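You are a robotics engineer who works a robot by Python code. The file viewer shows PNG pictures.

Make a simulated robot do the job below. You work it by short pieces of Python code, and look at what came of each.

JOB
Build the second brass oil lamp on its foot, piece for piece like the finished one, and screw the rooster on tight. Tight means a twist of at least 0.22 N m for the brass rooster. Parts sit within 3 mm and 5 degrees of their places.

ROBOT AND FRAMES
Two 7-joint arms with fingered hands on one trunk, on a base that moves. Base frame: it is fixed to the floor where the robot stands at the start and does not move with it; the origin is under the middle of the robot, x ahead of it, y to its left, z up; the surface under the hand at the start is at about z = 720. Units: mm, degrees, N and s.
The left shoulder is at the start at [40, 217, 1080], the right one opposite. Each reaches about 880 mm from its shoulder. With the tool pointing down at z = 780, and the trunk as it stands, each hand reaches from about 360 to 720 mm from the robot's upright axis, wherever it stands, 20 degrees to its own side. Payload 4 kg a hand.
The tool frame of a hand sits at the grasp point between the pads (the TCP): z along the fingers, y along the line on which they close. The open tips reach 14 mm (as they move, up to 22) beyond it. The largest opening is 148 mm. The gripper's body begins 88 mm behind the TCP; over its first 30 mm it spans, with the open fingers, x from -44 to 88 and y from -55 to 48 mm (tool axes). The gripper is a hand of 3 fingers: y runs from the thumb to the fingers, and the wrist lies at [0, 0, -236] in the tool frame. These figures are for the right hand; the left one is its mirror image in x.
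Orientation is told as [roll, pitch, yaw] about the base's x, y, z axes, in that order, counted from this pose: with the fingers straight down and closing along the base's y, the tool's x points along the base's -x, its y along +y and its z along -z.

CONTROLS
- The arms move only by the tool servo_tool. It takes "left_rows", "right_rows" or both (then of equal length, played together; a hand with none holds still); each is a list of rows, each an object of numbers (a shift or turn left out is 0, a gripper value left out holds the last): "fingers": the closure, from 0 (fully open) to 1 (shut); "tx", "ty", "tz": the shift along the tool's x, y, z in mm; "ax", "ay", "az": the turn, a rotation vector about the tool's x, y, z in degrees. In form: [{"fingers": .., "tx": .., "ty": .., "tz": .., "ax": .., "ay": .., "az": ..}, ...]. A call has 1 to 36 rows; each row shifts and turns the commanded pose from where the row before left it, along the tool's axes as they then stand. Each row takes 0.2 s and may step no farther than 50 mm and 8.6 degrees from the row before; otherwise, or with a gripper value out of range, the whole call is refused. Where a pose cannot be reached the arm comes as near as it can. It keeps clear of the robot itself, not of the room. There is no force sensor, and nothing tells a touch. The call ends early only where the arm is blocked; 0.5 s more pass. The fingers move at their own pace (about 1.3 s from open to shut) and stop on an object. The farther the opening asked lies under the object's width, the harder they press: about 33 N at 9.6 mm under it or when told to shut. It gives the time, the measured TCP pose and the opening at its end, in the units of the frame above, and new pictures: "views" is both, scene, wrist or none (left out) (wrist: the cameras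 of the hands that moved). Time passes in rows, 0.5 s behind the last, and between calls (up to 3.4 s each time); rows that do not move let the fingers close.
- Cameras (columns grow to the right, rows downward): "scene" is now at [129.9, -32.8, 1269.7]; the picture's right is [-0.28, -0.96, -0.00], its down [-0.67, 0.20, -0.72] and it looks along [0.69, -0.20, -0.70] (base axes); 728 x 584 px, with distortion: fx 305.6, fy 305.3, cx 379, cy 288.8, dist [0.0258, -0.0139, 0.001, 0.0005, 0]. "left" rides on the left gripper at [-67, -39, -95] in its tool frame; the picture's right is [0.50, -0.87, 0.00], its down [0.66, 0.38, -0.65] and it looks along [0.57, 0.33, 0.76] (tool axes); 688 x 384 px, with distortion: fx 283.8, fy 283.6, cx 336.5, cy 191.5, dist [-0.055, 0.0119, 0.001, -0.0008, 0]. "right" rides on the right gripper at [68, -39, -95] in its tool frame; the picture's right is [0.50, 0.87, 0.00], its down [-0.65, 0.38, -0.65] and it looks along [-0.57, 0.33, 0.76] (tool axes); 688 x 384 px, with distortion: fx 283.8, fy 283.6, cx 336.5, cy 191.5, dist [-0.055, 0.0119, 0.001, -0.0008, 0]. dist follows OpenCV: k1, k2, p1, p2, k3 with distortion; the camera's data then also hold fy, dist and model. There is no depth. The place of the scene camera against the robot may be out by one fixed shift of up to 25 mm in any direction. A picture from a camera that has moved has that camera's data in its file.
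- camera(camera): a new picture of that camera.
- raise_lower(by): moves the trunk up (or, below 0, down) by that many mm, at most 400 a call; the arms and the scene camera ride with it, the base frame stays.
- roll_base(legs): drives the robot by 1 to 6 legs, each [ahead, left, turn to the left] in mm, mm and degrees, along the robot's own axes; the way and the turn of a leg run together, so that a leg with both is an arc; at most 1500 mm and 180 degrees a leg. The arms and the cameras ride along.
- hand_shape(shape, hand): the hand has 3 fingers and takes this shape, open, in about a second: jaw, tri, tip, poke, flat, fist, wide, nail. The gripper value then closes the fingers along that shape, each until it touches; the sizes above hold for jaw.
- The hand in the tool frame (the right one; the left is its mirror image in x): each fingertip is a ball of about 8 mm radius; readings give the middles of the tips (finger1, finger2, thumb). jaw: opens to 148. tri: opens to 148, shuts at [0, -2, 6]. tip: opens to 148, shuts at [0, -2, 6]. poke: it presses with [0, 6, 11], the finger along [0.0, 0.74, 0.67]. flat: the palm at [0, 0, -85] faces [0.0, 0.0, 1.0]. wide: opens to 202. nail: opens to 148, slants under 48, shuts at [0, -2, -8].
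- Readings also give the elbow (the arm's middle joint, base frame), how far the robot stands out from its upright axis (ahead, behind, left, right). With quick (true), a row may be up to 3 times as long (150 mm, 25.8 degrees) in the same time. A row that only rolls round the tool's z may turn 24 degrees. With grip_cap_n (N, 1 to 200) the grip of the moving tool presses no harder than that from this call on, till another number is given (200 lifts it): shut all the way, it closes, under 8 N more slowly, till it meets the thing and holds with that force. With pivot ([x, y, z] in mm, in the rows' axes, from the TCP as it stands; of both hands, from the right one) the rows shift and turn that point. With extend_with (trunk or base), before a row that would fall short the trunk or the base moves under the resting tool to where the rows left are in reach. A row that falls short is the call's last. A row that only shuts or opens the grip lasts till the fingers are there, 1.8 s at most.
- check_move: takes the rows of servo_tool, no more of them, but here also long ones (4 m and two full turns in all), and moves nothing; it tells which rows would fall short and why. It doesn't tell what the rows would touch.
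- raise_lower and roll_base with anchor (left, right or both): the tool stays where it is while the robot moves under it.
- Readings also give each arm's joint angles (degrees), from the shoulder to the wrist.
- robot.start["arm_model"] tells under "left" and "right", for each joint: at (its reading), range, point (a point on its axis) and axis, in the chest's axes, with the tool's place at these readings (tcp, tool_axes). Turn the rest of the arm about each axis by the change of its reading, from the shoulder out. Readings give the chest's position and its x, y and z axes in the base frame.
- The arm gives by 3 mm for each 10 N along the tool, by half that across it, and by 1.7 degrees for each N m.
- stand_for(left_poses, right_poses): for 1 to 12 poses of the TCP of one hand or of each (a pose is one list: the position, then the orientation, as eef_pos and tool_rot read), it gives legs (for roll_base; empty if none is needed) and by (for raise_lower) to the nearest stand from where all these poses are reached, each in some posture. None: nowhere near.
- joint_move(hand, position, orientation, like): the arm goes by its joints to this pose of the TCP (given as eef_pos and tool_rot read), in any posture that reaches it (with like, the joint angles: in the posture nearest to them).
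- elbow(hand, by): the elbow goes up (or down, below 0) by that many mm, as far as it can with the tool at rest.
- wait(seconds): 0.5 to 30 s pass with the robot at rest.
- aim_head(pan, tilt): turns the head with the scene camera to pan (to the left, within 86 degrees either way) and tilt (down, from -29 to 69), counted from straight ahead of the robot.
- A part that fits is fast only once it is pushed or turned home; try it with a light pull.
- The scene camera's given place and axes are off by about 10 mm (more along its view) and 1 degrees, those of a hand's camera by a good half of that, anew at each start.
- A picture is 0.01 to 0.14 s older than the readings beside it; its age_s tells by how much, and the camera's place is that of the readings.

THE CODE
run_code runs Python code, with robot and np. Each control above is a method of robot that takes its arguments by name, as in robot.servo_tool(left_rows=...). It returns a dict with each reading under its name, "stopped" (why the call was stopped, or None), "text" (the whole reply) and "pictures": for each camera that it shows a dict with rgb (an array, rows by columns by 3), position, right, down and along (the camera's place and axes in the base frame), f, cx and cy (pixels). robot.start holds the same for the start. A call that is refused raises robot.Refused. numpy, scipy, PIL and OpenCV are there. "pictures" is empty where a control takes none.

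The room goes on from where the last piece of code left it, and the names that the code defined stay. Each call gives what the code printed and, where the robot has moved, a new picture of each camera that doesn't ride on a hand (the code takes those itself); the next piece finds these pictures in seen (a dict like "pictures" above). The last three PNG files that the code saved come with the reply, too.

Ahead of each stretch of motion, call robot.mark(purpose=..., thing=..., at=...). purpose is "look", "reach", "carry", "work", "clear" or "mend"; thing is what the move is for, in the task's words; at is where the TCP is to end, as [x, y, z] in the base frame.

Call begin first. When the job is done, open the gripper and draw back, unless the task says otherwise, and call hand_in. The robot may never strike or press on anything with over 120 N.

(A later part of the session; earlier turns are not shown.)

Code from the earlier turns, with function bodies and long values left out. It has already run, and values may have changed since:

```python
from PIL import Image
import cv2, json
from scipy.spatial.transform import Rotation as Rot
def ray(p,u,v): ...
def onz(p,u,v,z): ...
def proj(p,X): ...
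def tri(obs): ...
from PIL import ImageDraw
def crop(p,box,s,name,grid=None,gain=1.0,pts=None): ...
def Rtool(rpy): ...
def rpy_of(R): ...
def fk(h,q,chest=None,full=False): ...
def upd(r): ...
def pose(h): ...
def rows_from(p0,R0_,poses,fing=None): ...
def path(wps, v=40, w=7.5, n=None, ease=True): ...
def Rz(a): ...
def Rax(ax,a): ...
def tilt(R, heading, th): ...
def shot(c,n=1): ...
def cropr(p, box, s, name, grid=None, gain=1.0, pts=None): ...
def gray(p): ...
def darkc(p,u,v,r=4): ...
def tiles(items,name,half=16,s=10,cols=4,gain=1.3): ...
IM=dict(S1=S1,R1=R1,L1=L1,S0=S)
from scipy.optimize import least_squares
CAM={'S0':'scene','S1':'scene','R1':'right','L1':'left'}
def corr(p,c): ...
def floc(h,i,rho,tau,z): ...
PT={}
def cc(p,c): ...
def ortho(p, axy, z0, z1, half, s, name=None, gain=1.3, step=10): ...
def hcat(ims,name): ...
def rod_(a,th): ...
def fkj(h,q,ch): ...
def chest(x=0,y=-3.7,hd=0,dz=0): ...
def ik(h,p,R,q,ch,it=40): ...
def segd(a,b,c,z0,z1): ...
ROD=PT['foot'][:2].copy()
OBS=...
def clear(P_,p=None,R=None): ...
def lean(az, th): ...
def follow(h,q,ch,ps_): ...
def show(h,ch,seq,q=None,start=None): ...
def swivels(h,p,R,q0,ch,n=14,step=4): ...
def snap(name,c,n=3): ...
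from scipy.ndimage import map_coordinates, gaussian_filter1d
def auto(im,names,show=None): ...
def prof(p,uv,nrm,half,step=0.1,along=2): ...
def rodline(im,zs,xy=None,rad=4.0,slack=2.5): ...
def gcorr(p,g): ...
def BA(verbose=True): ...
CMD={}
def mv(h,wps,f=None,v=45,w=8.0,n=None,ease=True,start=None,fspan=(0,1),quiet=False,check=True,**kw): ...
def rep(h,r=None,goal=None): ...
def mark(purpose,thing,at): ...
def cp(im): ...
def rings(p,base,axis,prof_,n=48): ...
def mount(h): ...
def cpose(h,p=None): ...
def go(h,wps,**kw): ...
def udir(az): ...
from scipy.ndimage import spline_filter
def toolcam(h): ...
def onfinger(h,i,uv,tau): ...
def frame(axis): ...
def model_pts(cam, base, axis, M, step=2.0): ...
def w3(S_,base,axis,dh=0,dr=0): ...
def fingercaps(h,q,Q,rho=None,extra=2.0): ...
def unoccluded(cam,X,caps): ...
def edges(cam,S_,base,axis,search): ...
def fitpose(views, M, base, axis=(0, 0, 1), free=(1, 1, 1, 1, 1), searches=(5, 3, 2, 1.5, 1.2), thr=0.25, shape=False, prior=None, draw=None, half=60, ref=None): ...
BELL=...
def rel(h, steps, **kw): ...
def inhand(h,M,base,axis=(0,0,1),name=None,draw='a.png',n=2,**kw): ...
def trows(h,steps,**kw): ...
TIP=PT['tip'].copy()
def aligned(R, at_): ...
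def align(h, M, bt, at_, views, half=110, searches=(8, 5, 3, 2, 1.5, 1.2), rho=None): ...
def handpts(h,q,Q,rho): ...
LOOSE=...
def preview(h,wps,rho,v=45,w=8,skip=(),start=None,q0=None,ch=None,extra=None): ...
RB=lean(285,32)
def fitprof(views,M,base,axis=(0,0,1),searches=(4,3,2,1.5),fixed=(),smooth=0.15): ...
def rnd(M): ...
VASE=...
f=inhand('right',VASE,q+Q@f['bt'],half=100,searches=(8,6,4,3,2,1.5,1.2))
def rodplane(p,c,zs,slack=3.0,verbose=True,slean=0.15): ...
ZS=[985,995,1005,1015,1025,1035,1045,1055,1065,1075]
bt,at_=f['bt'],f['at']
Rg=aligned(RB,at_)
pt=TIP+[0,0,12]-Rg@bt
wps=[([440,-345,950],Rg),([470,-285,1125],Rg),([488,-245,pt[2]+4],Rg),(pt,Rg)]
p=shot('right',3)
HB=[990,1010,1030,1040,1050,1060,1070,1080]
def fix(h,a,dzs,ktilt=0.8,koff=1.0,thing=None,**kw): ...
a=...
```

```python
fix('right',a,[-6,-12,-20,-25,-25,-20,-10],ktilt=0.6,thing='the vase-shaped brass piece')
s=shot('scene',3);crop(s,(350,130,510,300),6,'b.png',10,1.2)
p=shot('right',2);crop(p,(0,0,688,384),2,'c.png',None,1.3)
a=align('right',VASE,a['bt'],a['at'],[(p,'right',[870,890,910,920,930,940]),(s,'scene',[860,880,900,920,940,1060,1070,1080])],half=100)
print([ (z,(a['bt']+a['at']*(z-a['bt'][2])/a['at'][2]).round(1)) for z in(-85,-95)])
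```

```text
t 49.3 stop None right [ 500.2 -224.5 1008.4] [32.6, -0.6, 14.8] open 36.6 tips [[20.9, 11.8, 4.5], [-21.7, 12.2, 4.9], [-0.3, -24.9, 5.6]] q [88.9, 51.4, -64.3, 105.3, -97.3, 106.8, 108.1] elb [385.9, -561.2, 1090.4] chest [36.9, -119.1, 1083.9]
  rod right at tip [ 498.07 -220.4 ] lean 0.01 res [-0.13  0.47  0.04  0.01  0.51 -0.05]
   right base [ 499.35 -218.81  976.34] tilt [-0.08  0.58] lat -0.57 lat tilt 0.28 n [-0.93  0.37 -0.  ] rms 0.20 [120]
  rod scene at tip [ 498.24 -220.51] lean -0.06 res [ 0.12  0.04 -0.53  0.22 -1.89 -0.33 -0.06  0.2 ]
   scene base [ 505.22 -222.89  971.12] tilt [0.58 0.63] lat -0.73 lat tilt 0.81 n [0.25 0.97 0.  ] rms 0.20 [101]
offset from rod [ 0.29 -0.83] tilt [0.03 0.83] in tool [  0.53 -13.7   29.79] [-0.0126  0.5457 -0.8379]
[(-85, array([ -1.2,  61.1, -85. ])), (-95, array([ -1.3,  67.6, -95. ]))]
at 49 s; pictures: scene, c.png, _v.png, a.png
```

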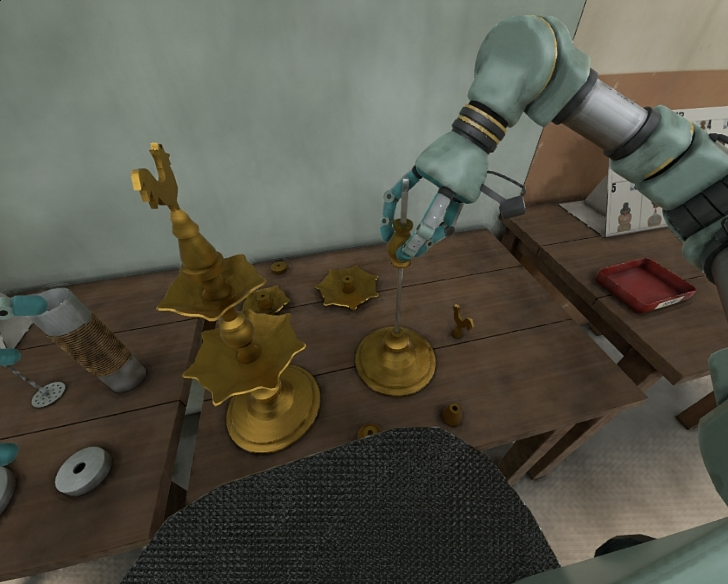

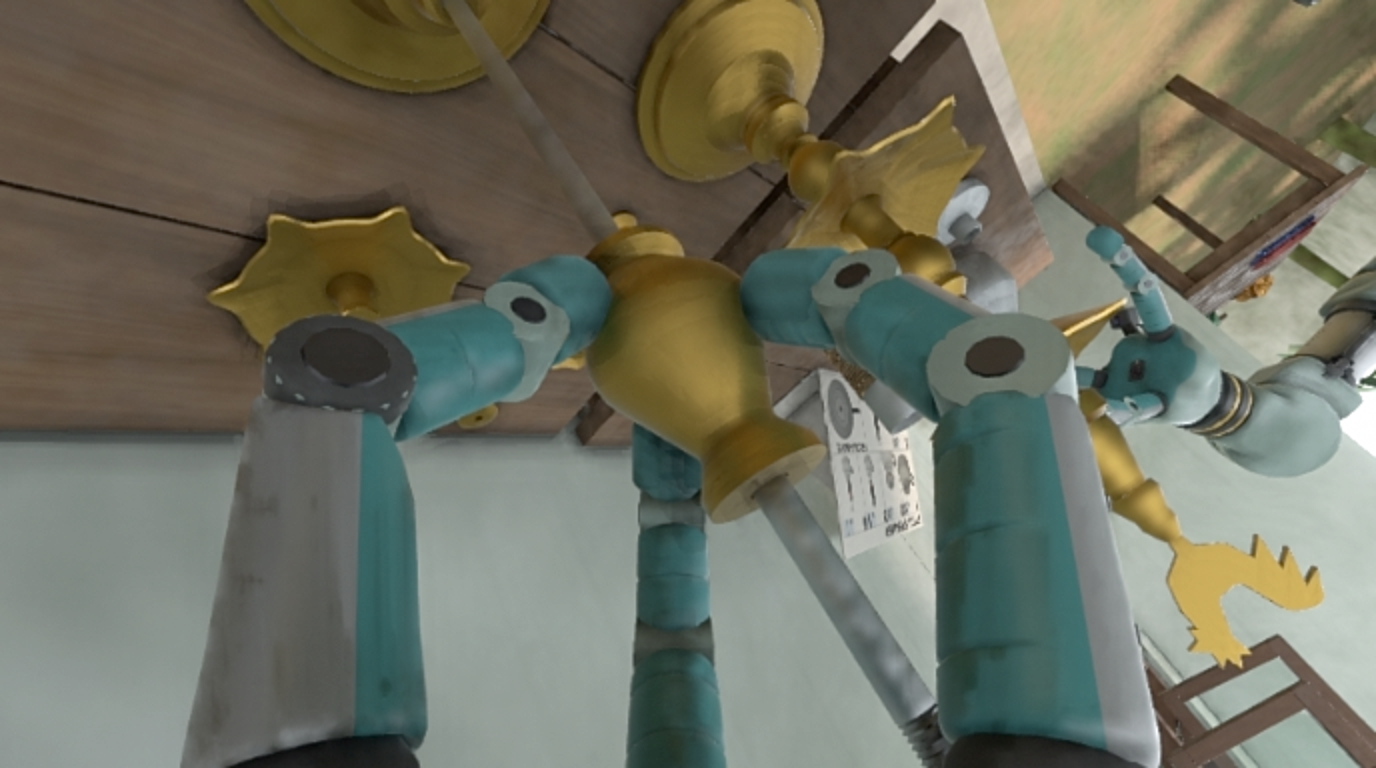

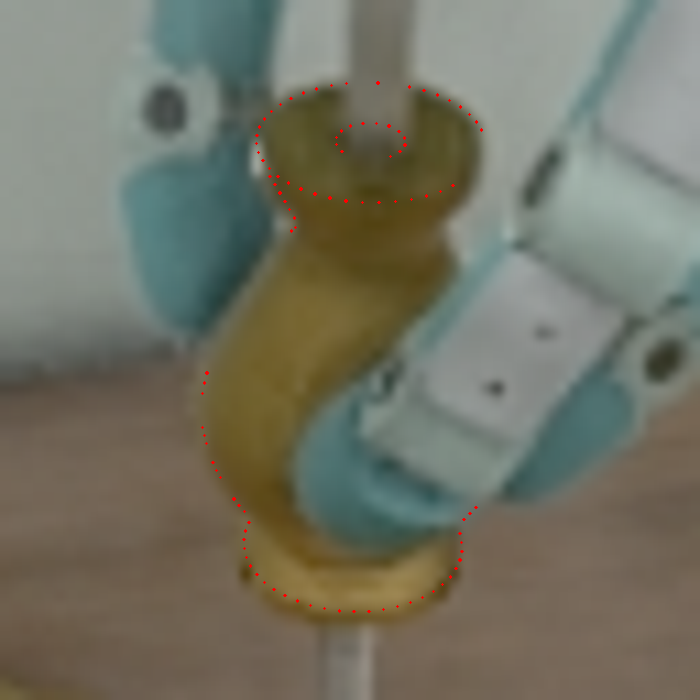

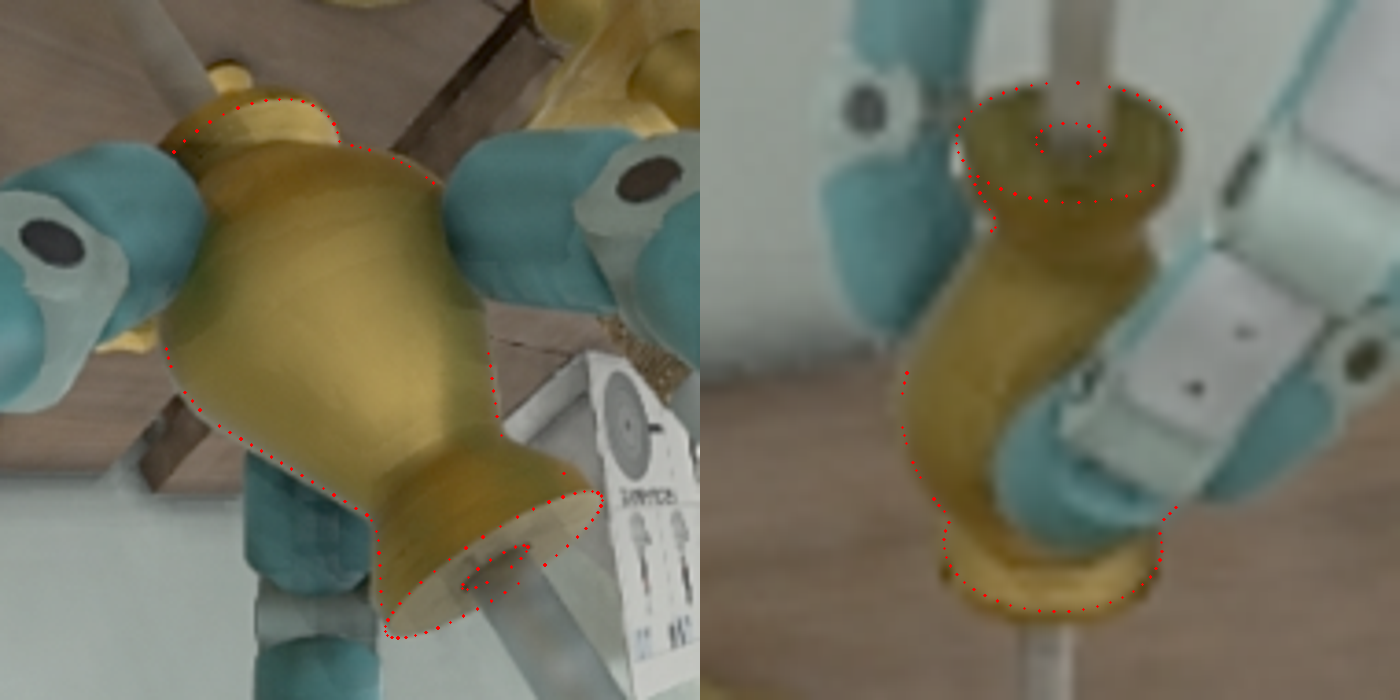

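```python
fix('right',a,[-12,-25,-32,-32,-30,-20,-10],ktilt=0.0,koff=0.6,thing='the vase-shaped brass piece')
p=shot('right',3);c=cc(p,'right');q,Q=cpose('right',p);print(q+Q@a['bt'])
s=shot('scene',3)
hcat([ortho(c,PT['tip'][:2],760,890,40,7,gain=1.5),ortho(cc(s,'scene'),PT['tip'][:2],760,890,40,7,gain=1.5)],'b.png')
fb=fitpose([(c,fingercaps('right',q,Q))],BELL,np.r_[PT['tip'][:2],780],free=(1,1,1,0,0),prior=np.array([1,1,3,1,1]),draw='a.png',half=100);print(fb['base'],fb['rms'],fb['n'])
```

```text
t 51.2 stop None right [ 501.3 -223.3  848.4] [32.6, -0.7, 14.9] open 37.5 tips [[20.9, 11.8, 4.5], [-21.9, 10.8, 4.7], [-0.3, -24.9, 5.6]] q [69.9, 53.8, -68.7, 109.1, -103.3, 88.4, 107.9] elb [367.9, -574.3, 1012.3] chest [36.2, -119.3, 1085.3]
[ 499.10724037 -217.78877615  815.93808488]
[ 497.7900854  -219.58116557  779.19261177] 0.1339023536639751 [134]
at 51 s; pictures: scene, b.png, a.png
```

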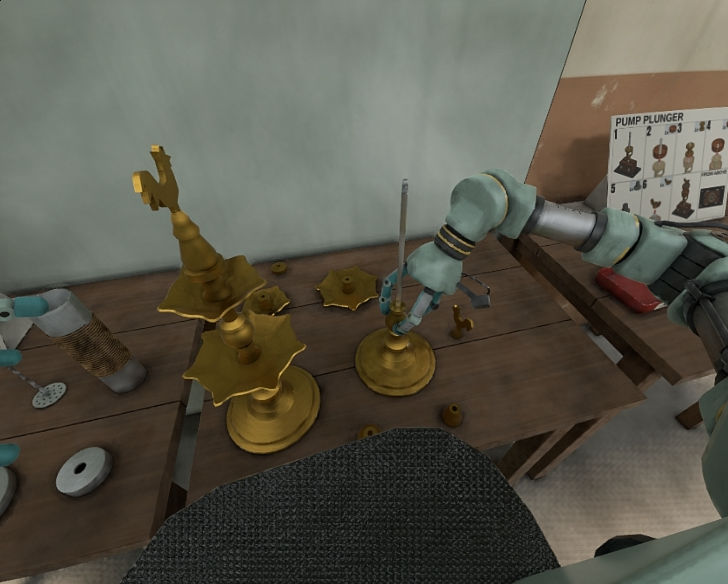

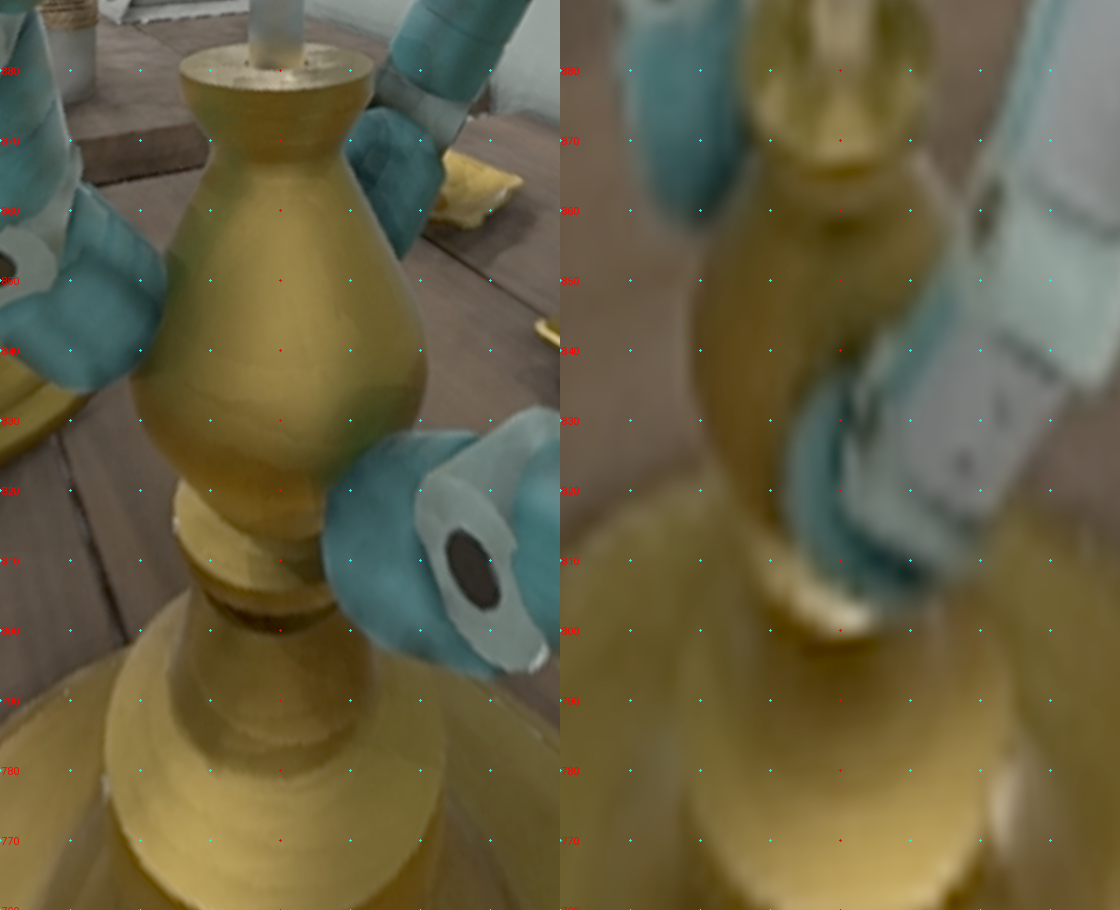

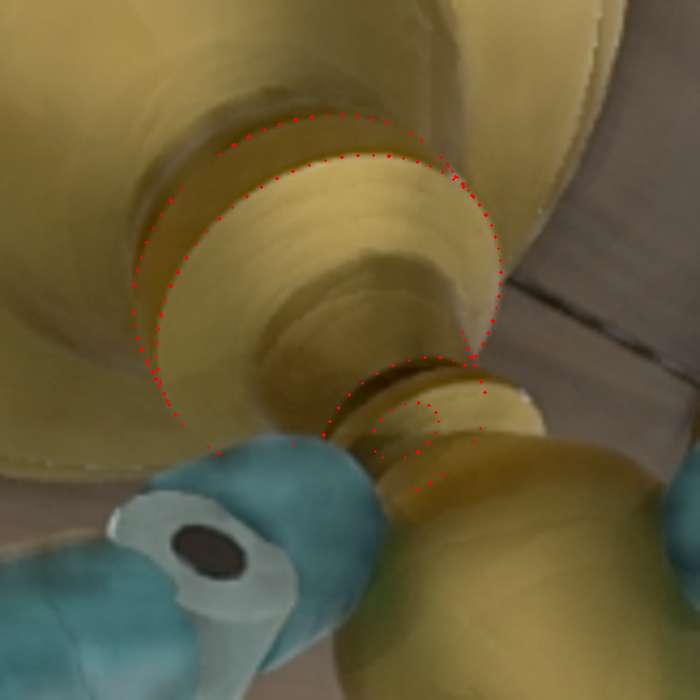

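```python
q,Q=cpose('right');mark('carry','the vase-shaped brass piece',q+[0,0,-6])
r=rel('right',[([-.4,-.6,-4],None),([0,0,-2],None),([0,0,0],None)])
mark('clear','the vase-shaped brass piece',q+[0,0,-6])
r=trows('right',[([0,0,0],0.64)])
p=shot('right',2);c=cc(p,'right');q,Q=cpose('right',p)
f=inhand('right',VASE,np.r_[PT['tip'][:2],810],half=100,searches=(6,4,3,2,1.5,1.2))
del LOOSE['vase'];OBS['rod'].append((ROD,24,780,876))
RD=lean(243,12);db=np.r_[PT['big'][:2],720.5]
gd=db+[0,0,29]-RD@np.array([0,3,6]);pre=gd+[0,0,42];print(gd,pre)
wps=[(q+55*udir(285)+[0,0,12],Q),([590,-300,872],lean(272,28)),([675,-235,850],lean(255,19)),(pre,RD)]
preview('right',wps,[34,28]);
```

```text
t 51.8 stop None right [ 501.7 -222.3  842.7] [32.5, -0.9, 14.8] open 37.5 tips [[20.9, 11.8, 4.5], [-21.9, 10.8, 4.7], [-0.3, -24.9, 5.6]] q [69.2, 53.8, -68.8, 109.2, -103.6, 87.7, 107.9] elb [366.2, -575.2, 1008.0] chest [36.1, -119.4, 1085.4]
  cam-pose [ 500.1 -222.8  842.3] moved [-0.2 -0.6 -6.1]
t 53.2 stop None right [ 503.  -222.1  841.4] [32.5, -1.0, 14.8] open 54.3 tips [[30.9, 16.4, 4.3], [-30.1, 17.4, 6.3], [0.2, -33.6, 5.9]] q [69.1, 53.6, -68.8, 109.0, -103.8, 87.6, 108.0] elb [366.2, -575.2, 1008.0] chest [36.5, -118.8, 1085.3]
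base [ 499.98 -219.09  810.42] tilt [0.25 0.  ] in tool [  2.46 -14.45  28.51] [-0.0213  0.5346 -0.8448] sd [0.05 0.09 0.05 0.08 0.1 ] rms 0.24 [142]
[ 717.25026962 -147.468051    754.74515053] [ 717.25026962 -147.468051    796.74515053]
0 [ 504. -242.  846.] hand {'rod': -3, 'rooster': 41} low 813 arm {'rod': 61} q [  70   56  -69  108 -102   89  104] e0
1 [ 519. -277.  856.] hand {'rod': 16, 'rooster': 33} low 823 arm {} q [  71   59  -69  104 -100   92   98] e0
2 [ 554. -294.  867.] hand {'rod': 33, 'rooster': 36} low 835 arm {} q [  74   58  -69   98 -102   95   99] e0
3 [ 594. -300.  872.] hand {} low 842 arm {} q [  77   54  -71   90 -106   97  102] e0
4 [ 629. -283.  867.] hand {} low 839 arm {} q [  80   48  -73   84 -111   97  108] e0
5 [ 659. -255.  858.] hand {} low 831 arm {} q [  81   42  -75   78 -115   96  114] e0
6 [ 683. -224.  845.] hand {} low 820 arm {} q [  82   35  -77   71 -119   96  121] e0
7 [ 702. -192.  827.] hand {} low 804 arm {} q [  82   27  -78   63 -122   96  125] e0
8 [ 714. -159.  805.] hand {} low 783 arm {'rod': 59} q [  81   19  -80   53 -124   95  128] e0
9 [ 717. -147.  797.] hand {'big': 37} low 775 arm {'rod': 46} q [  81   16  -80   50 -125   94  129] e0
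at 53 s; pictures: scene, a.png
```

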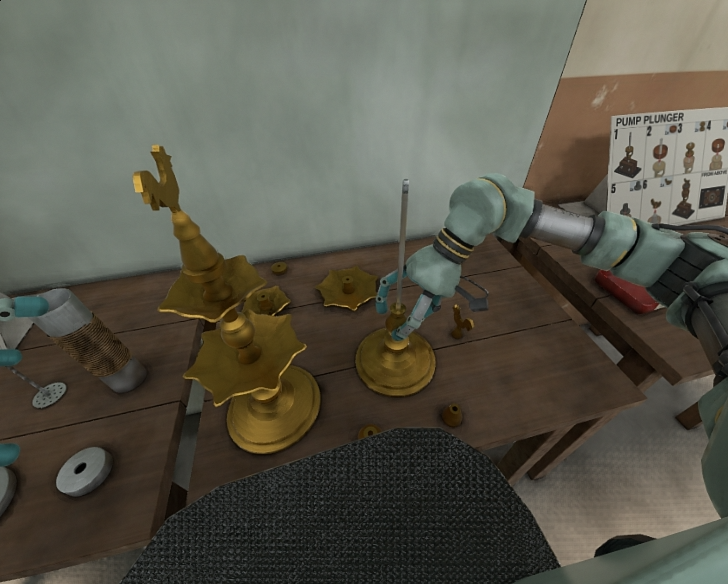

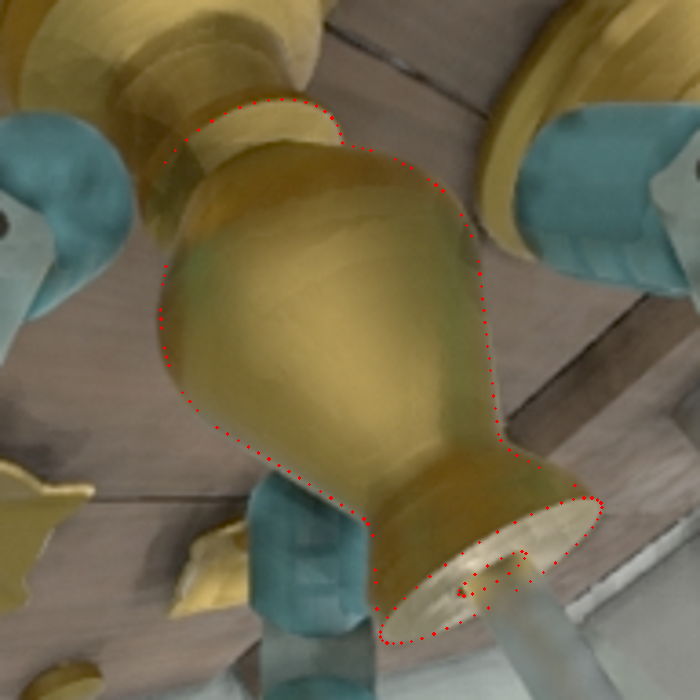

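```python
def mv(h,wps,f=None,v=45,w=8.0,n=None,ease=True,start=None,fspan=(0,1),quiet=False,check=True,**kw):
    p0,R0_=start if start is not None else pose(h)
    ps=path([(p0,R0_)]+[(np.array(p,float),R) for p,R in wps],v,w,n,ease);N=len(ps)
    fing=None;u=np.arange(1,N+1)/N
    if f is not None:
        f0=CMD.get(h,0.0)
        kn=[(fspan[0],f0),(fspan[1],f)] if np.isscalar(f) else [(0,f0)]+list(f)
        fing=[None if x<=kn[0][0] else float(np.interp(x,*zip(*kn))) for x in u];f=kn[-1][1]
    rows=rows_from(p0,R0_,ps,fing)
    if check:
        c=robot.check_move(**{h+'_rows':rows})
        if 'every row is in reach' not in c['text']: print(c['text']);raise RuntimeError('not in reach')
    r=upd(robot.servo_tool(**{h+'_rows':rows},**kw))
    if f is not None: CMD[h]=f
    if not quiet: rep(h,r,wps[-1])
    return r
q,Q=cpose('right')
c=robot.check_move(right_rows=rows_from(q,Q,[(pre,RD),(gd,RD)]));print(c['text'])
wps=[(q+20*udir(280)+[0,0,8],Q),(q+60*udir(283)+[0,0,18],Q),([590,-302,875],lean(272,28)),([675,-235,850],lean(255,19)),(pre,RD)]
mark('reach','the big brass dish',pre)
r=go('right',wps,f=[(.08,.55),(.3,.55),(.8,.72)],v=42)
p=shot('right',3);crop(p,(0,0,688,384),2,'b.png',None,1.3);c=cc(p,'right')
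ortho(c,db[:2],705,775,35,10,'a.png',gain=1.5)
```

```text
every row is in reach
right fingertips at the last pose, as now bent (base frame): [[697.0, -118.0, 754.0], [751.0, -146.0, 753.0], [702.0, -176.0, 742.0]]
t 55.9 stop None right [ 719.6 -149.7  799.8] [12.0, 0.1, -27.1] open 41.2 tips [[24.4, 13.7, 6.2], [-24.7, 14.3, 5.7], [0.5, -28.9, 6.1]] q [81.2, 16.8, -79.7, 50.5, -125.2, 94.5, 129.3] elb [461.9, -359.8, 1033.6] chest [35.9, -118.9, 1084.9]
  cam-pose [ 719.7 -150.   798.7] err [ 2.5 -2.6  2. ] [ 0.18  0.1  -0.11]
at 56 s; pictures: scene, b.png, a.png
```

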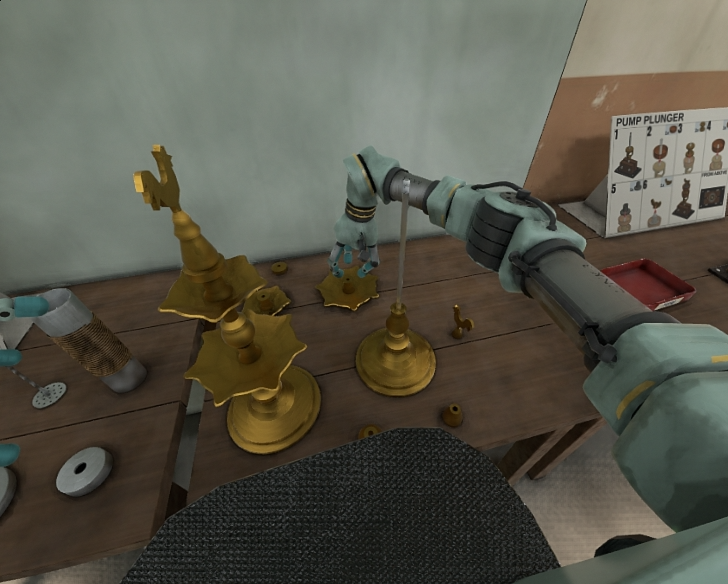

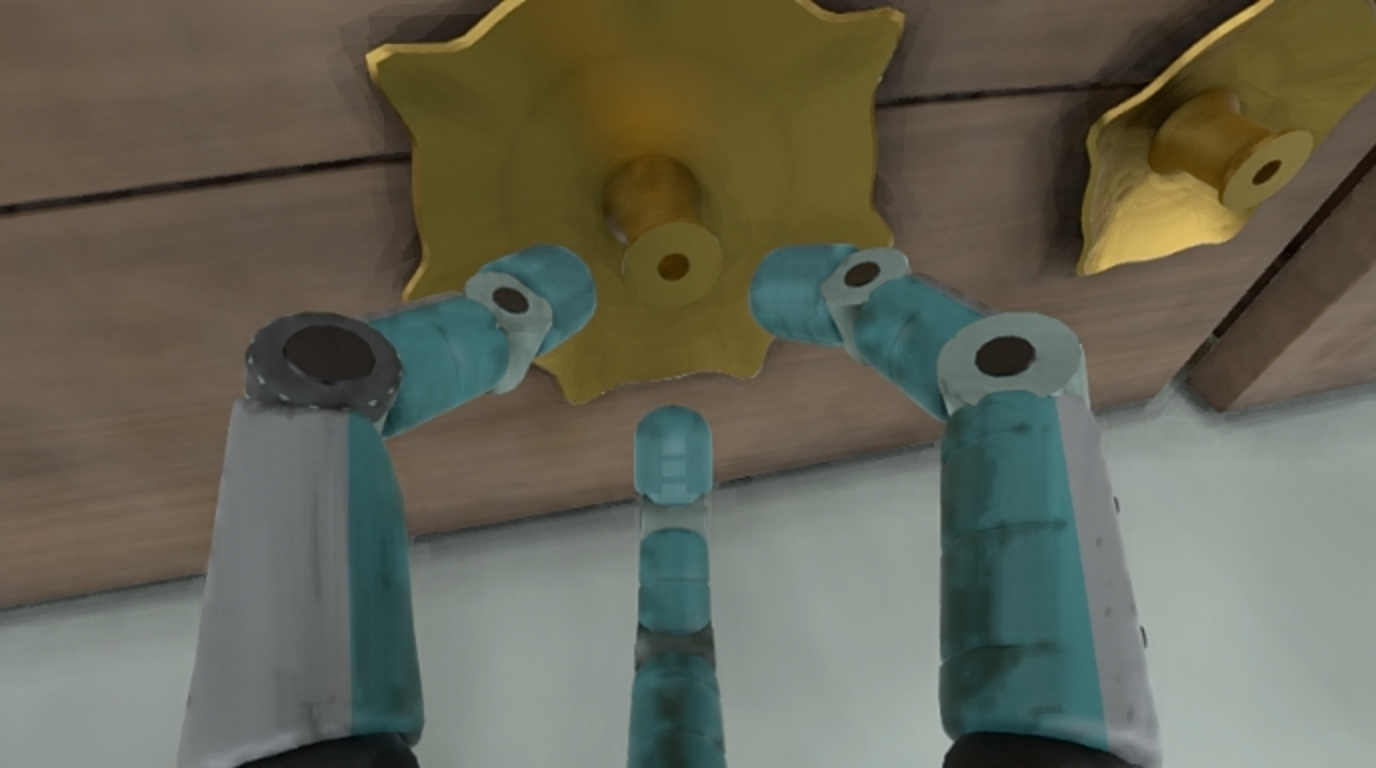

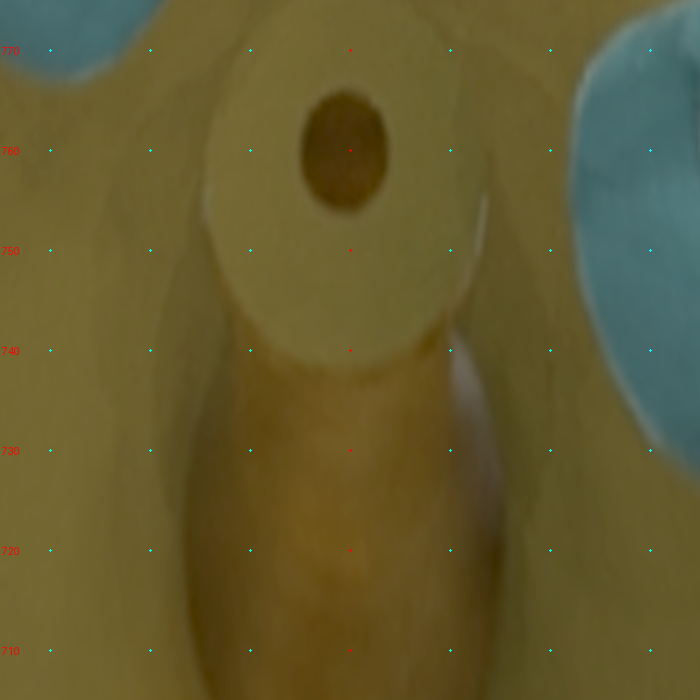

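```python
q,Q=cpose('right',p);caps=fingercaps('right',q,Q)
HUB=dict(prof=[(4,15.5),(6,15.5),(13,10.7),(33,10.7),(38,14),(39.5,14)],circ=[(39.5,14),(39.5,4.4),(5,15.5)],limb=[(13,33)])
f=fitpose([(c,caps)],HUB,db,free=(1,1,1,0,0),prior=np.array([2,2,.7,1,1]),shape=True,thr=0.12,draw='a.png',half=70);print(f)
def top(cam,ctr,z,half,s,name=None,gain=1.4):
    xs=np.arange(-half,half,1/s);XX,YY=np.meshgrid(xs,-xs);X=np.stack([ctr[0]+XX,ctr[1]+YY,z+0*XX],-1).reshape(-1,3);uv=proj(cam,X).reshape(*XX.shape,2).astype(np.float32)
    rgb=cv2.remap(cam['rgb'],uv[...,0],uv[...,1],cv2.INTER_CUBIC);im=Image.fromarray(np.clip(255*(rgb/255.)**(1/gain),0,255).astype(np.uint8));d=ImageDraw.Draw(im)
    for r_ in(50,60,70,80,90):
        for a_ in np.radians(np.arange(0,360,5)): x,y=(half+r_*np.cos(a_))*s,(half-r_*np.sin(a_))*s;d.ellipse([x-1,y-1,x+1,y+1],fill=(0,255,255) if round(np.degrees(a_))%30 else (255,0,0))
    if name: im.save(name)
    return im
top(c,f['base'],735.8,100,5,'b.png');fb=f
```

```text
{'base': array([ 718.76187274, -143.2657839 ,  720.79923211]), 'axis': array([0., 0., 1.]), 'M': {'prof': [(4, 15.5), (6, 15.5), (13, 10.7), (33, 10.7), (38, 14), (np.float64(39.50031548504567), np.float64(13.815600651567744))], 'circ': [(np.float64(39.50031548504567), np.float64(13.815600651567744)), (np.float64(39.61104403695931), np.float64(4.3880453959720676)), (np.float64(4.834203332095621), np.float64(16.074848712463883))], 'limb': [(13, 33)]}, 'sd': array([0.40046008, 0.13814004, 0.57188087]), 'rms': 0.14458666852962304, 'n': [112]}
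at 56 s; pictures: a.png, b.png
```

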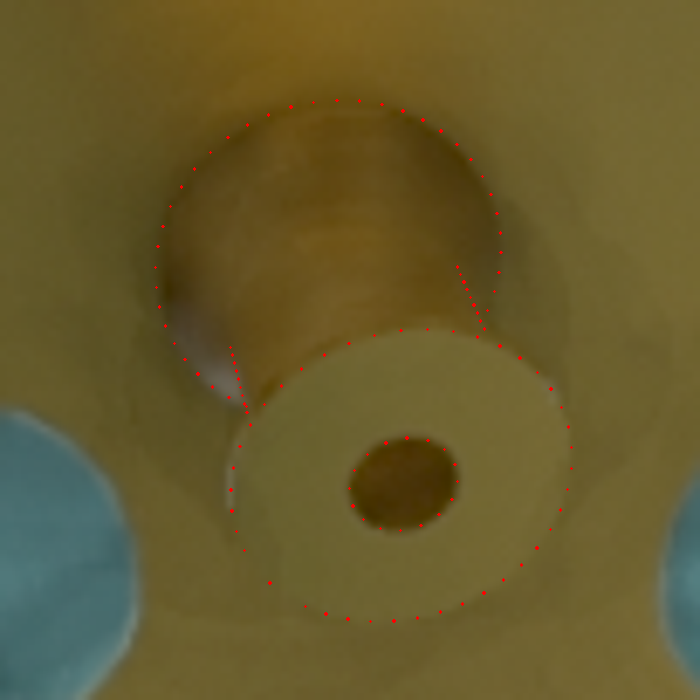

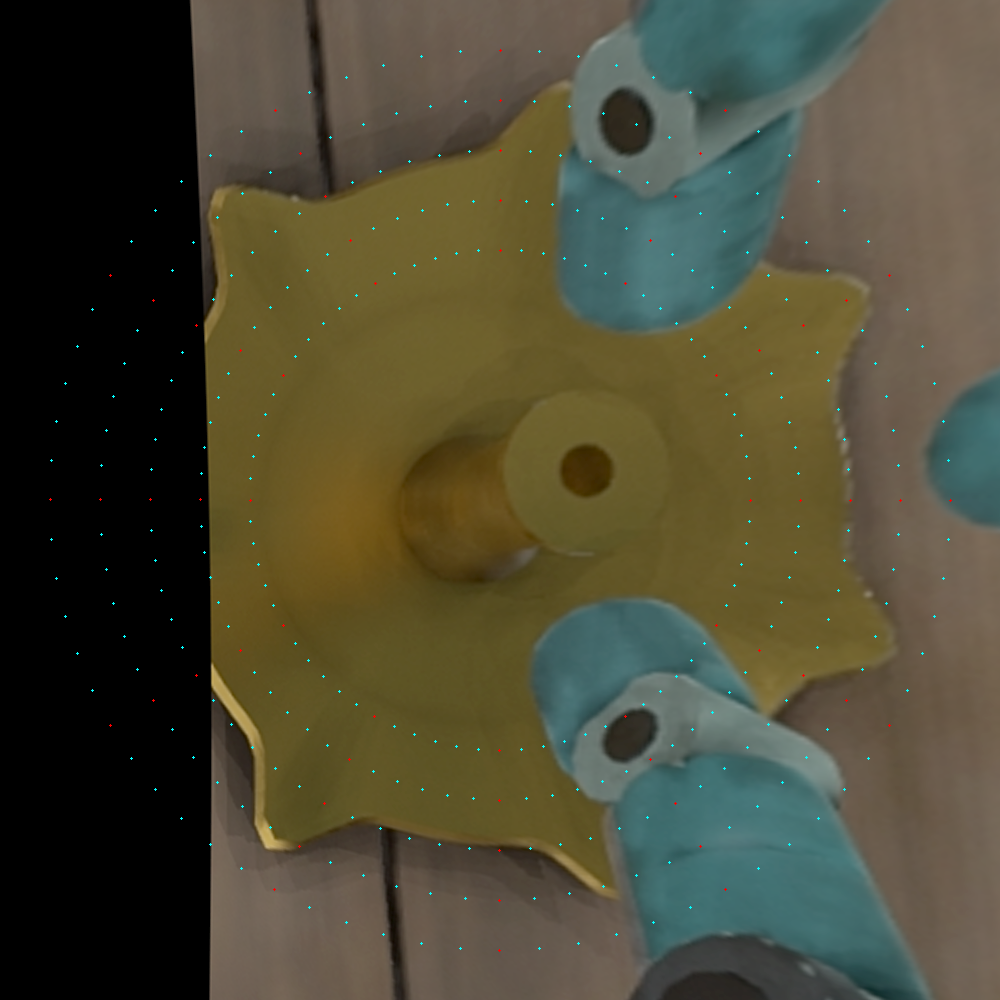

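```python
def edges3(cam,X,T,search):
    if '_sp' not in cam: cam['_sp']=[spline_filter(cv2.GaussianBlur(np.sqrt(cam['rgb'][...,k].astype(np.float32)+5),(0,0),0.5).astype(float),3) for k in range(3)]
    uv=proj(cam,X);t=proj(cam,X+0.1*T)-uv;t/=np.linalg.norm(t,axis=1)[:,None]+1e-12;n=np.stack([t[:,1],-t[:,0]],1)
    s=np.arange(-search-.5,search+.51,.1);c=0
    for a in(-1,0,1):
        xy=uv[:,None]+s[None,:,None]*n[:,None]+a*0.8*t[:,None];c=c+np.stack([map_coordinates(cam['_sp'][k],[xy[...,1],xy[...,0]],order=3,prefilter=False,mode='nearest') for k in range(3)],-1)/3
    c=np.stack([c[...,0]-c[...,2],c[...,1]-c[...,2],0.3*c[...,0]],-1)   # brass against the rest: by colour
    g=np.linalg.norm(np.gradient(c,0.1,axis=1),axis=2);pk=(g[:,1:-1]>=g[:,:-2])&(g[:,1:-1]>=g[:,2:]);sc=np.where(pk,g[:,1:-1]*np.exp(-.5*(s[1:-1]/search)**2),0)
    j=sc.argmax(1)+1;H,W=cam['rgb'].shape[:2];st_=g[np.arange(len(g)),j]*(sc.max(1)>0)*((uv[:,0]>3)&(uv[:,0]<W-4)&(uv[:,1]>3)&(uv[:,1]<H-4))
    return uv+s[j][:,None]*n,n,st_
def rimpts(D,base,axis,ph,ang,dr=None,dh=0):
    per=360/D['n'];psi=np.abs((ang+per/2)%per-per/2);r=np.interp(psi,D['psi'],np.array(D['r'])+(0 if dr is None else dr));e1,e2,ax=frame(axis);a=np.radians(ang+ph)
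    return base+np.outer(r*np.cos(a),e1)+np.outer(r*np.sin(a),e2)+ax*(D['h']+dh)
def fitdish(cam,caps,D,base,axis,ph,searches=(8,5,3,2,1.5),shape=False,prior=None,draw=None,hub=True):
    base=np.array(base,float);axis=np.array(axis,float);D=dict(D);ang=np.arange(0,360,1.5);b0=base.copy();a0=axis/np.linalg.norm(axis)
    for se in searches:
        sc_=min(1,max(.45,cam['f']/np.linalg.norm(cam['position']-base)/2));se=max(1,se*sc_)
        X=rimpts(D,base,axis,ph,ang);T=rimpts(D,base,axis,ph,ang+.1)-X;T/=np.linalg.norm(T,axis=1)[:,None]
        ok=unoccluded(cam,X,caps+[(base+axis*h_,14.5) for h_ in(10,20,30,36)]);e,n,s_=edges3(cam,X[ok],T[ok],se);k=s_>0.3;A=ang[ok][k];e=e[k];n=n[k]
        S_=model_pts(cam,base,axis,D['hub']);S_=S_[unoccluded(cam,w3(S_,base,axis),caps)];e2,n2,s2=edges(cam,S_,base,axis,se);k=(s2>0.15)&hub;S_,e2,n2=S_[k],e2[k],n2[k]
        def un(x):
            e1_,e2_,ax=frame(axis)
            if shape: return base,axis,ph+x[0],x[2:],x[1]
            return base+x[:3],ax+np.radians(x[3])*e1_+np.radians(x[4])*e2_,ph+x[5],None,0
        def res(x):
            b,a,p_,dr,dh=un(x);r=[((proj(cam,rimpts(D,b,a,p_,A,dr,dh))-e)*n).sum(1)/.5]
            if len(S_): r.append(((proj(cam,w3(S_,b,a))-e2)*n2).sum(1)/.3)
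            if shape: r.append(x[1:]/2)
            elif prior is not None: r.append(np.r_[b-b0,np.degrees(a/np.linalg.norm(a)-a0)[:2]]/prior)
            return np.concatenate(r)
        s=least_squares(res,np.zeros(2+len(D['r']) if shape else 6),loss='cauchy',f_scale=1.5)
        base,axis,ph,dr,dh=un(s.x);axis=axis/np.linalg.norm(axis)
        if shape: D['r']=list(np.array(D['r'])+dr);D['h']+=dh
    if draw:
        uv=np.vstack([proj(cam,rimpts(D,base,axis,ph,A))]+([proj(cam,w3(S_,base,axis))] if len(S_) else []));lo=(uv.min(0)-12).astype(int);hi=(uv.max(0)+12).astype(int)
        crop(cam,(lo[0],lo[1],hi[0],hi[1]),750/(hi[0]-lo[0]),draw,None,1.4,uv)
    return dict(base=base,axis=axis,ph=ph,D=D,rms=float(np.median(np.abs(s.fun))*.4),n=(len(A),len(S_)))
HUB=dict(prof=[(3,16),(4.8,16),(13,10.7),(33,10.7),(38,13.8),(39.5,13.8)],circ=[(39.5,13.8),(39.5,4.4),(4.8,16)],limb=[(13,33)])
BIG=dict(n=7,psi=[0,2,4,7,10,13,16,20,25.8],r=[84.5,84,82,77.5,73.5,71,70,69.5,69.5],h=15.0,hub=HUB)
f=fitdish(c,caps,BIG,fb['base'],[0,0,1],30.6,shape=True);BIG=f['D'];print(f['ph'],np.round(BIG['r'],1),BIG['h'],f['rms'])
f=fitdish(c,caps,BIG,fb['base'],[0,0,1],f['ph'],draw='a.png');print(f['base'],np.degrees(f['axis'][:2]),f['ph'],f['rms'],f['n'])
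bt=Q.T@(fb['base']-q);at_=Q.T@[0,0,1];d=bt+27.5*at_-[0,3,6];print(d)
mark('reach','the big brass dish',q+Q@d)
r=trows('right',[(d*.25,None),(d*.4,None),(d*.25,None),(d*.1,None)])
def dishhand(h,D,bt,at_,ph,n=2,draw='a.png',**kw):
    p=shot(h,n);q,Q=cpose(h,p);f=fitdish(cc(p,h),fingercaps(h,q,Q),D,q+Q@bt,Q@at_,ph,draw=draw,**kw);f['bt']=Q.T@(f['base']-q);f['at']=Q.T@f['axis'];f['p']=p;f['pose']=(q,Q)
    print('base',f['base'].round(2),'tilt',np.degrees(f['axis'][:2]).round(2),'phase %.1f'%f['ph'],'in tool',f['bt'].round(2),f['at'].round(4),'rms %.2f'%f['rms'],f['n']);return f
f=dishhand('right',BIG,bt-d,at_,f['ph']);print(f['bt']+27.5*f['at'])
```

```text
30.06741432668997 [84.1 82.6 79.9 75.2 71.2 69.9 69.4 69.3 69.3] 14.60963588328465 0.20401345071232055
[ 718.69969251 -143.29518674  720.87259931] [0.07218795 0.01789948] 30.067867998732567 0.22061349468862518 (133, 111)
[ 3.79677906 -8.11954307 44.45666585]
t 57.0 stop None right [ 715.1 -146.3  752.1] [12.1, 0.0, -27.1] open 41.1 tips [[24.4, 13.7, 6.2], [-24.7, 14.3, 5.7], [0.5, -28.9, 6.1]] q [76.7, 15.9, -79.3, 49.3, -125.9, 89.7, 130.6] elb [459.3, -350.5, 1006.2] chest [35.9, -118.9, 1084.9]
base [ 718.01 -142.11  720.1 ] tilt [-0.24 -0.32] phase 30.3 in tool [-1.82 -2.36 33.18] [ 0.0035  0.2047 -0.9788] rms 0.29 (149, 115)
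[-1.72802472  3.2647916   6.26611507]
at 57 s; pictures: scene, a.png
```

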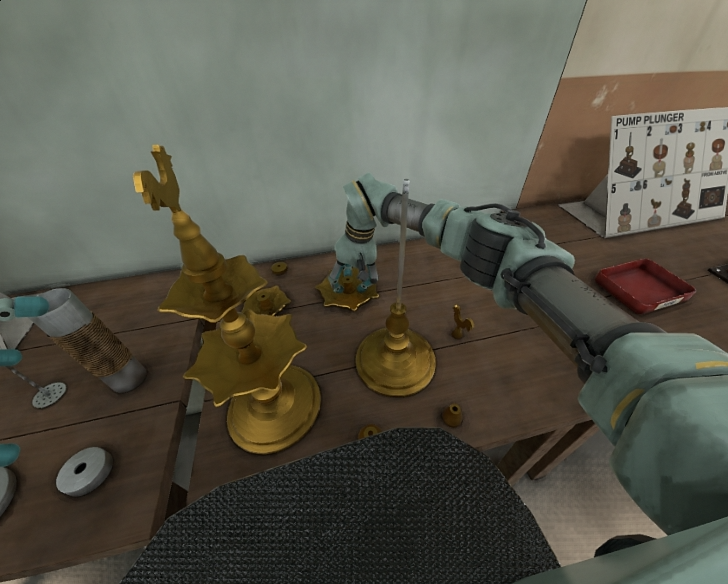

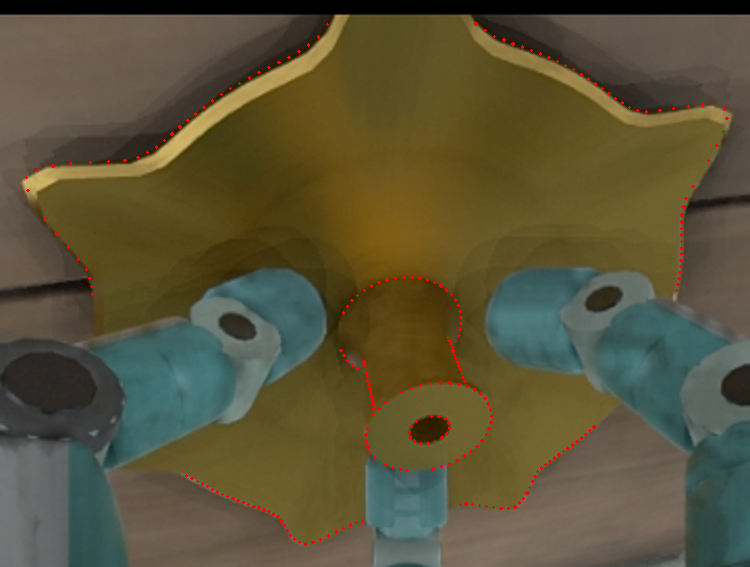

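```python
r=trows('right',[([-1.4,0,0],None),([0,0,0],None),([0,0,0],1.0)],grip_cap_n=7)
r=trows('right',[([0,0,0],1.0),([0,0,0],None)],grip_cap_n=20)
f=dishhand('right',BIG,f['bt']+[1.4,0,0],f['at'],f['ph'],draw='b.png')
q,Q=cpose('right');mark('carry','the big brass dish',q+[0,0,18])
r=rel('right',[([0,0,4],None),([0,0,7],None),([0,0,7],None)])
f=dishhand('right',BIG,f['bt'],f['at'],f['ph'],searches=(14,10,8,5,3,2,1.5))
```

```text
t 59.3 stop None right [ 715.8 -145.7  752.4] [12.2, 0.1, -26.9] open 15.5 tips [[15.1, 7.8, 6.0], [-18.2, 10.1, 5.5], [-0.2, -12.0, 5.7]] q [76.8, 15.8, -79.3, 48.8, -125.8, 89.8, 130.1] elb [459.7, -351.1, 1005.9] chest [35.7, -119.0, 1084.9]
t 60.6 stop None right [ 715.8 -145.9  751.9] [12.2, 0.0, -26.9] open 16.6 tips [[14.4, 7.0, 4.8], [-16.4, 8.8, 5.1], [-0.1, -10.9, 5.0]] q [76.8, 15.9, -79.3, 49.1, -125.9, 89.7, 130.3] elb [458.8, -353.3, 1003.9] chest [36.3, -119.1, 1084.9]
base [ 717.44 -141.9   721.76] tilt [-0.32 -0.01] phase 29.8 in tool [-0.55 -1.91 31.8 ] [ 0.0062  0.2078 -0.9781] rms 0.33 (138, 58)
t 61.7 stop None right [ 714.2 -145.6  769.4] [12.1, 0.1, -27.2] open 15.5 tips [[12.6, 8.2, 5.5], [-17.7, 8.8, 5.5], [0.0, -9.7, 4.5]] q [78.4, 16.6, -79.6, 50.9, -125.8, 91.6, 130.9] elb [461.3, -355.2, 1012.3] chest [36.4, -119.1, 1084.9]
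  cam-pose [ 715.3 -146.3  769.9] moved [ 0.6 -0.3 16.7]
base [ 718.83 -142.14  738.1 ] tilt [-0.24  0.67] phase 26.0 in tool [-1.32 -1.55 32.24] [ 0.0116  0.2184 -0.9758] rms 0.34 (137, 55)
at 62 s; pictures: scene, b.png, a.png
```

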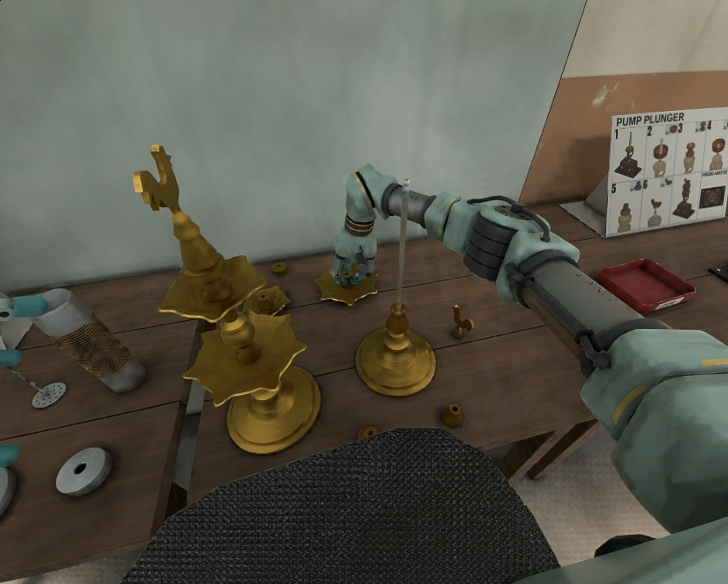

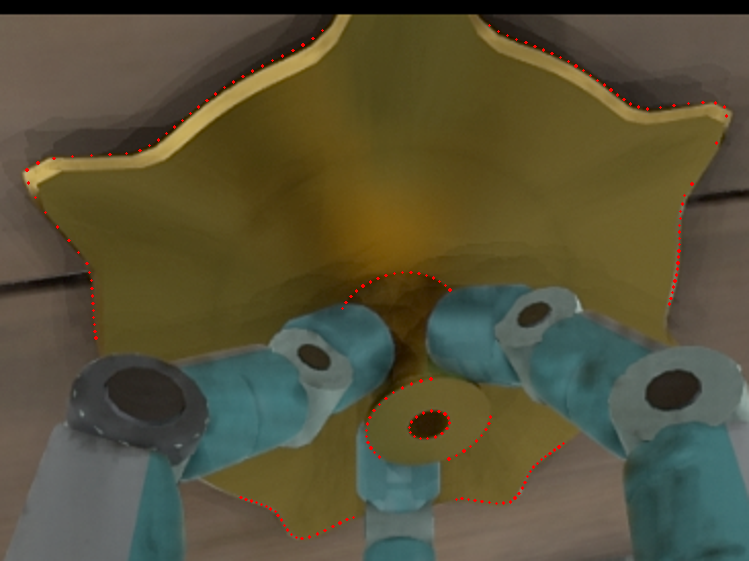

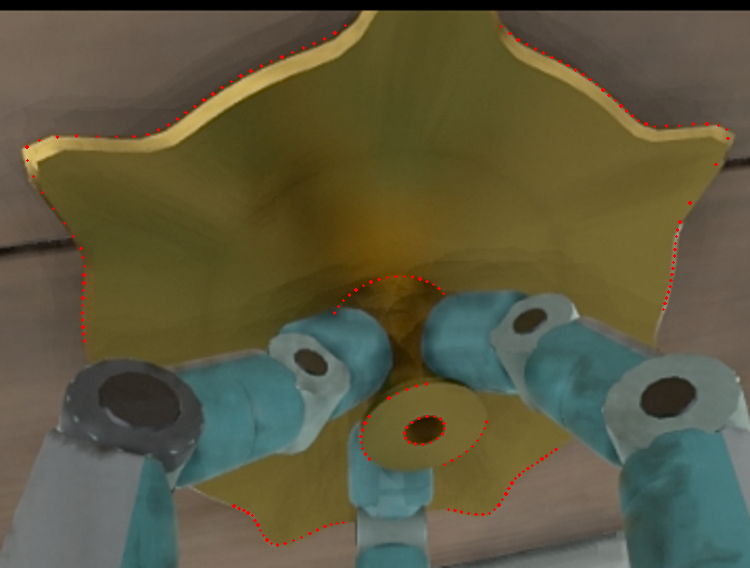

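```python
r=upd(robot.wait(seconds=1.5));rep('right',r)
f=dishhand('right',BIG,f['bt'],f['at'],f['ph'],searches=(14,10,8,5,3,2,1.5))
```

```text
t 63.2 stop None right [ 714.4 -145.6  769.5] [12.1, 0.1, -27.2] open 15.5 tips [[13.9, 7.6, 5.4], [-17.6, 9.6, 5.5], [-0.9, -10.3, 2.8]] q [78.4, 16.5, -79.6, 50.9, -125.8, 91.6, 130.8] elb [461.3, -355.2, 1012.3] chest [37.5, -118.4, 1084.9]
base [ 718.98 -142.22  738.31] tilt [-0.31  0.71] phase 26.1 in tool [-1.36 -1.48 32.14] [ 0.0131  0.2185 -0.9758] rms 0.34 (139, 56)
at 63 s; pictures: scene, a.png
```

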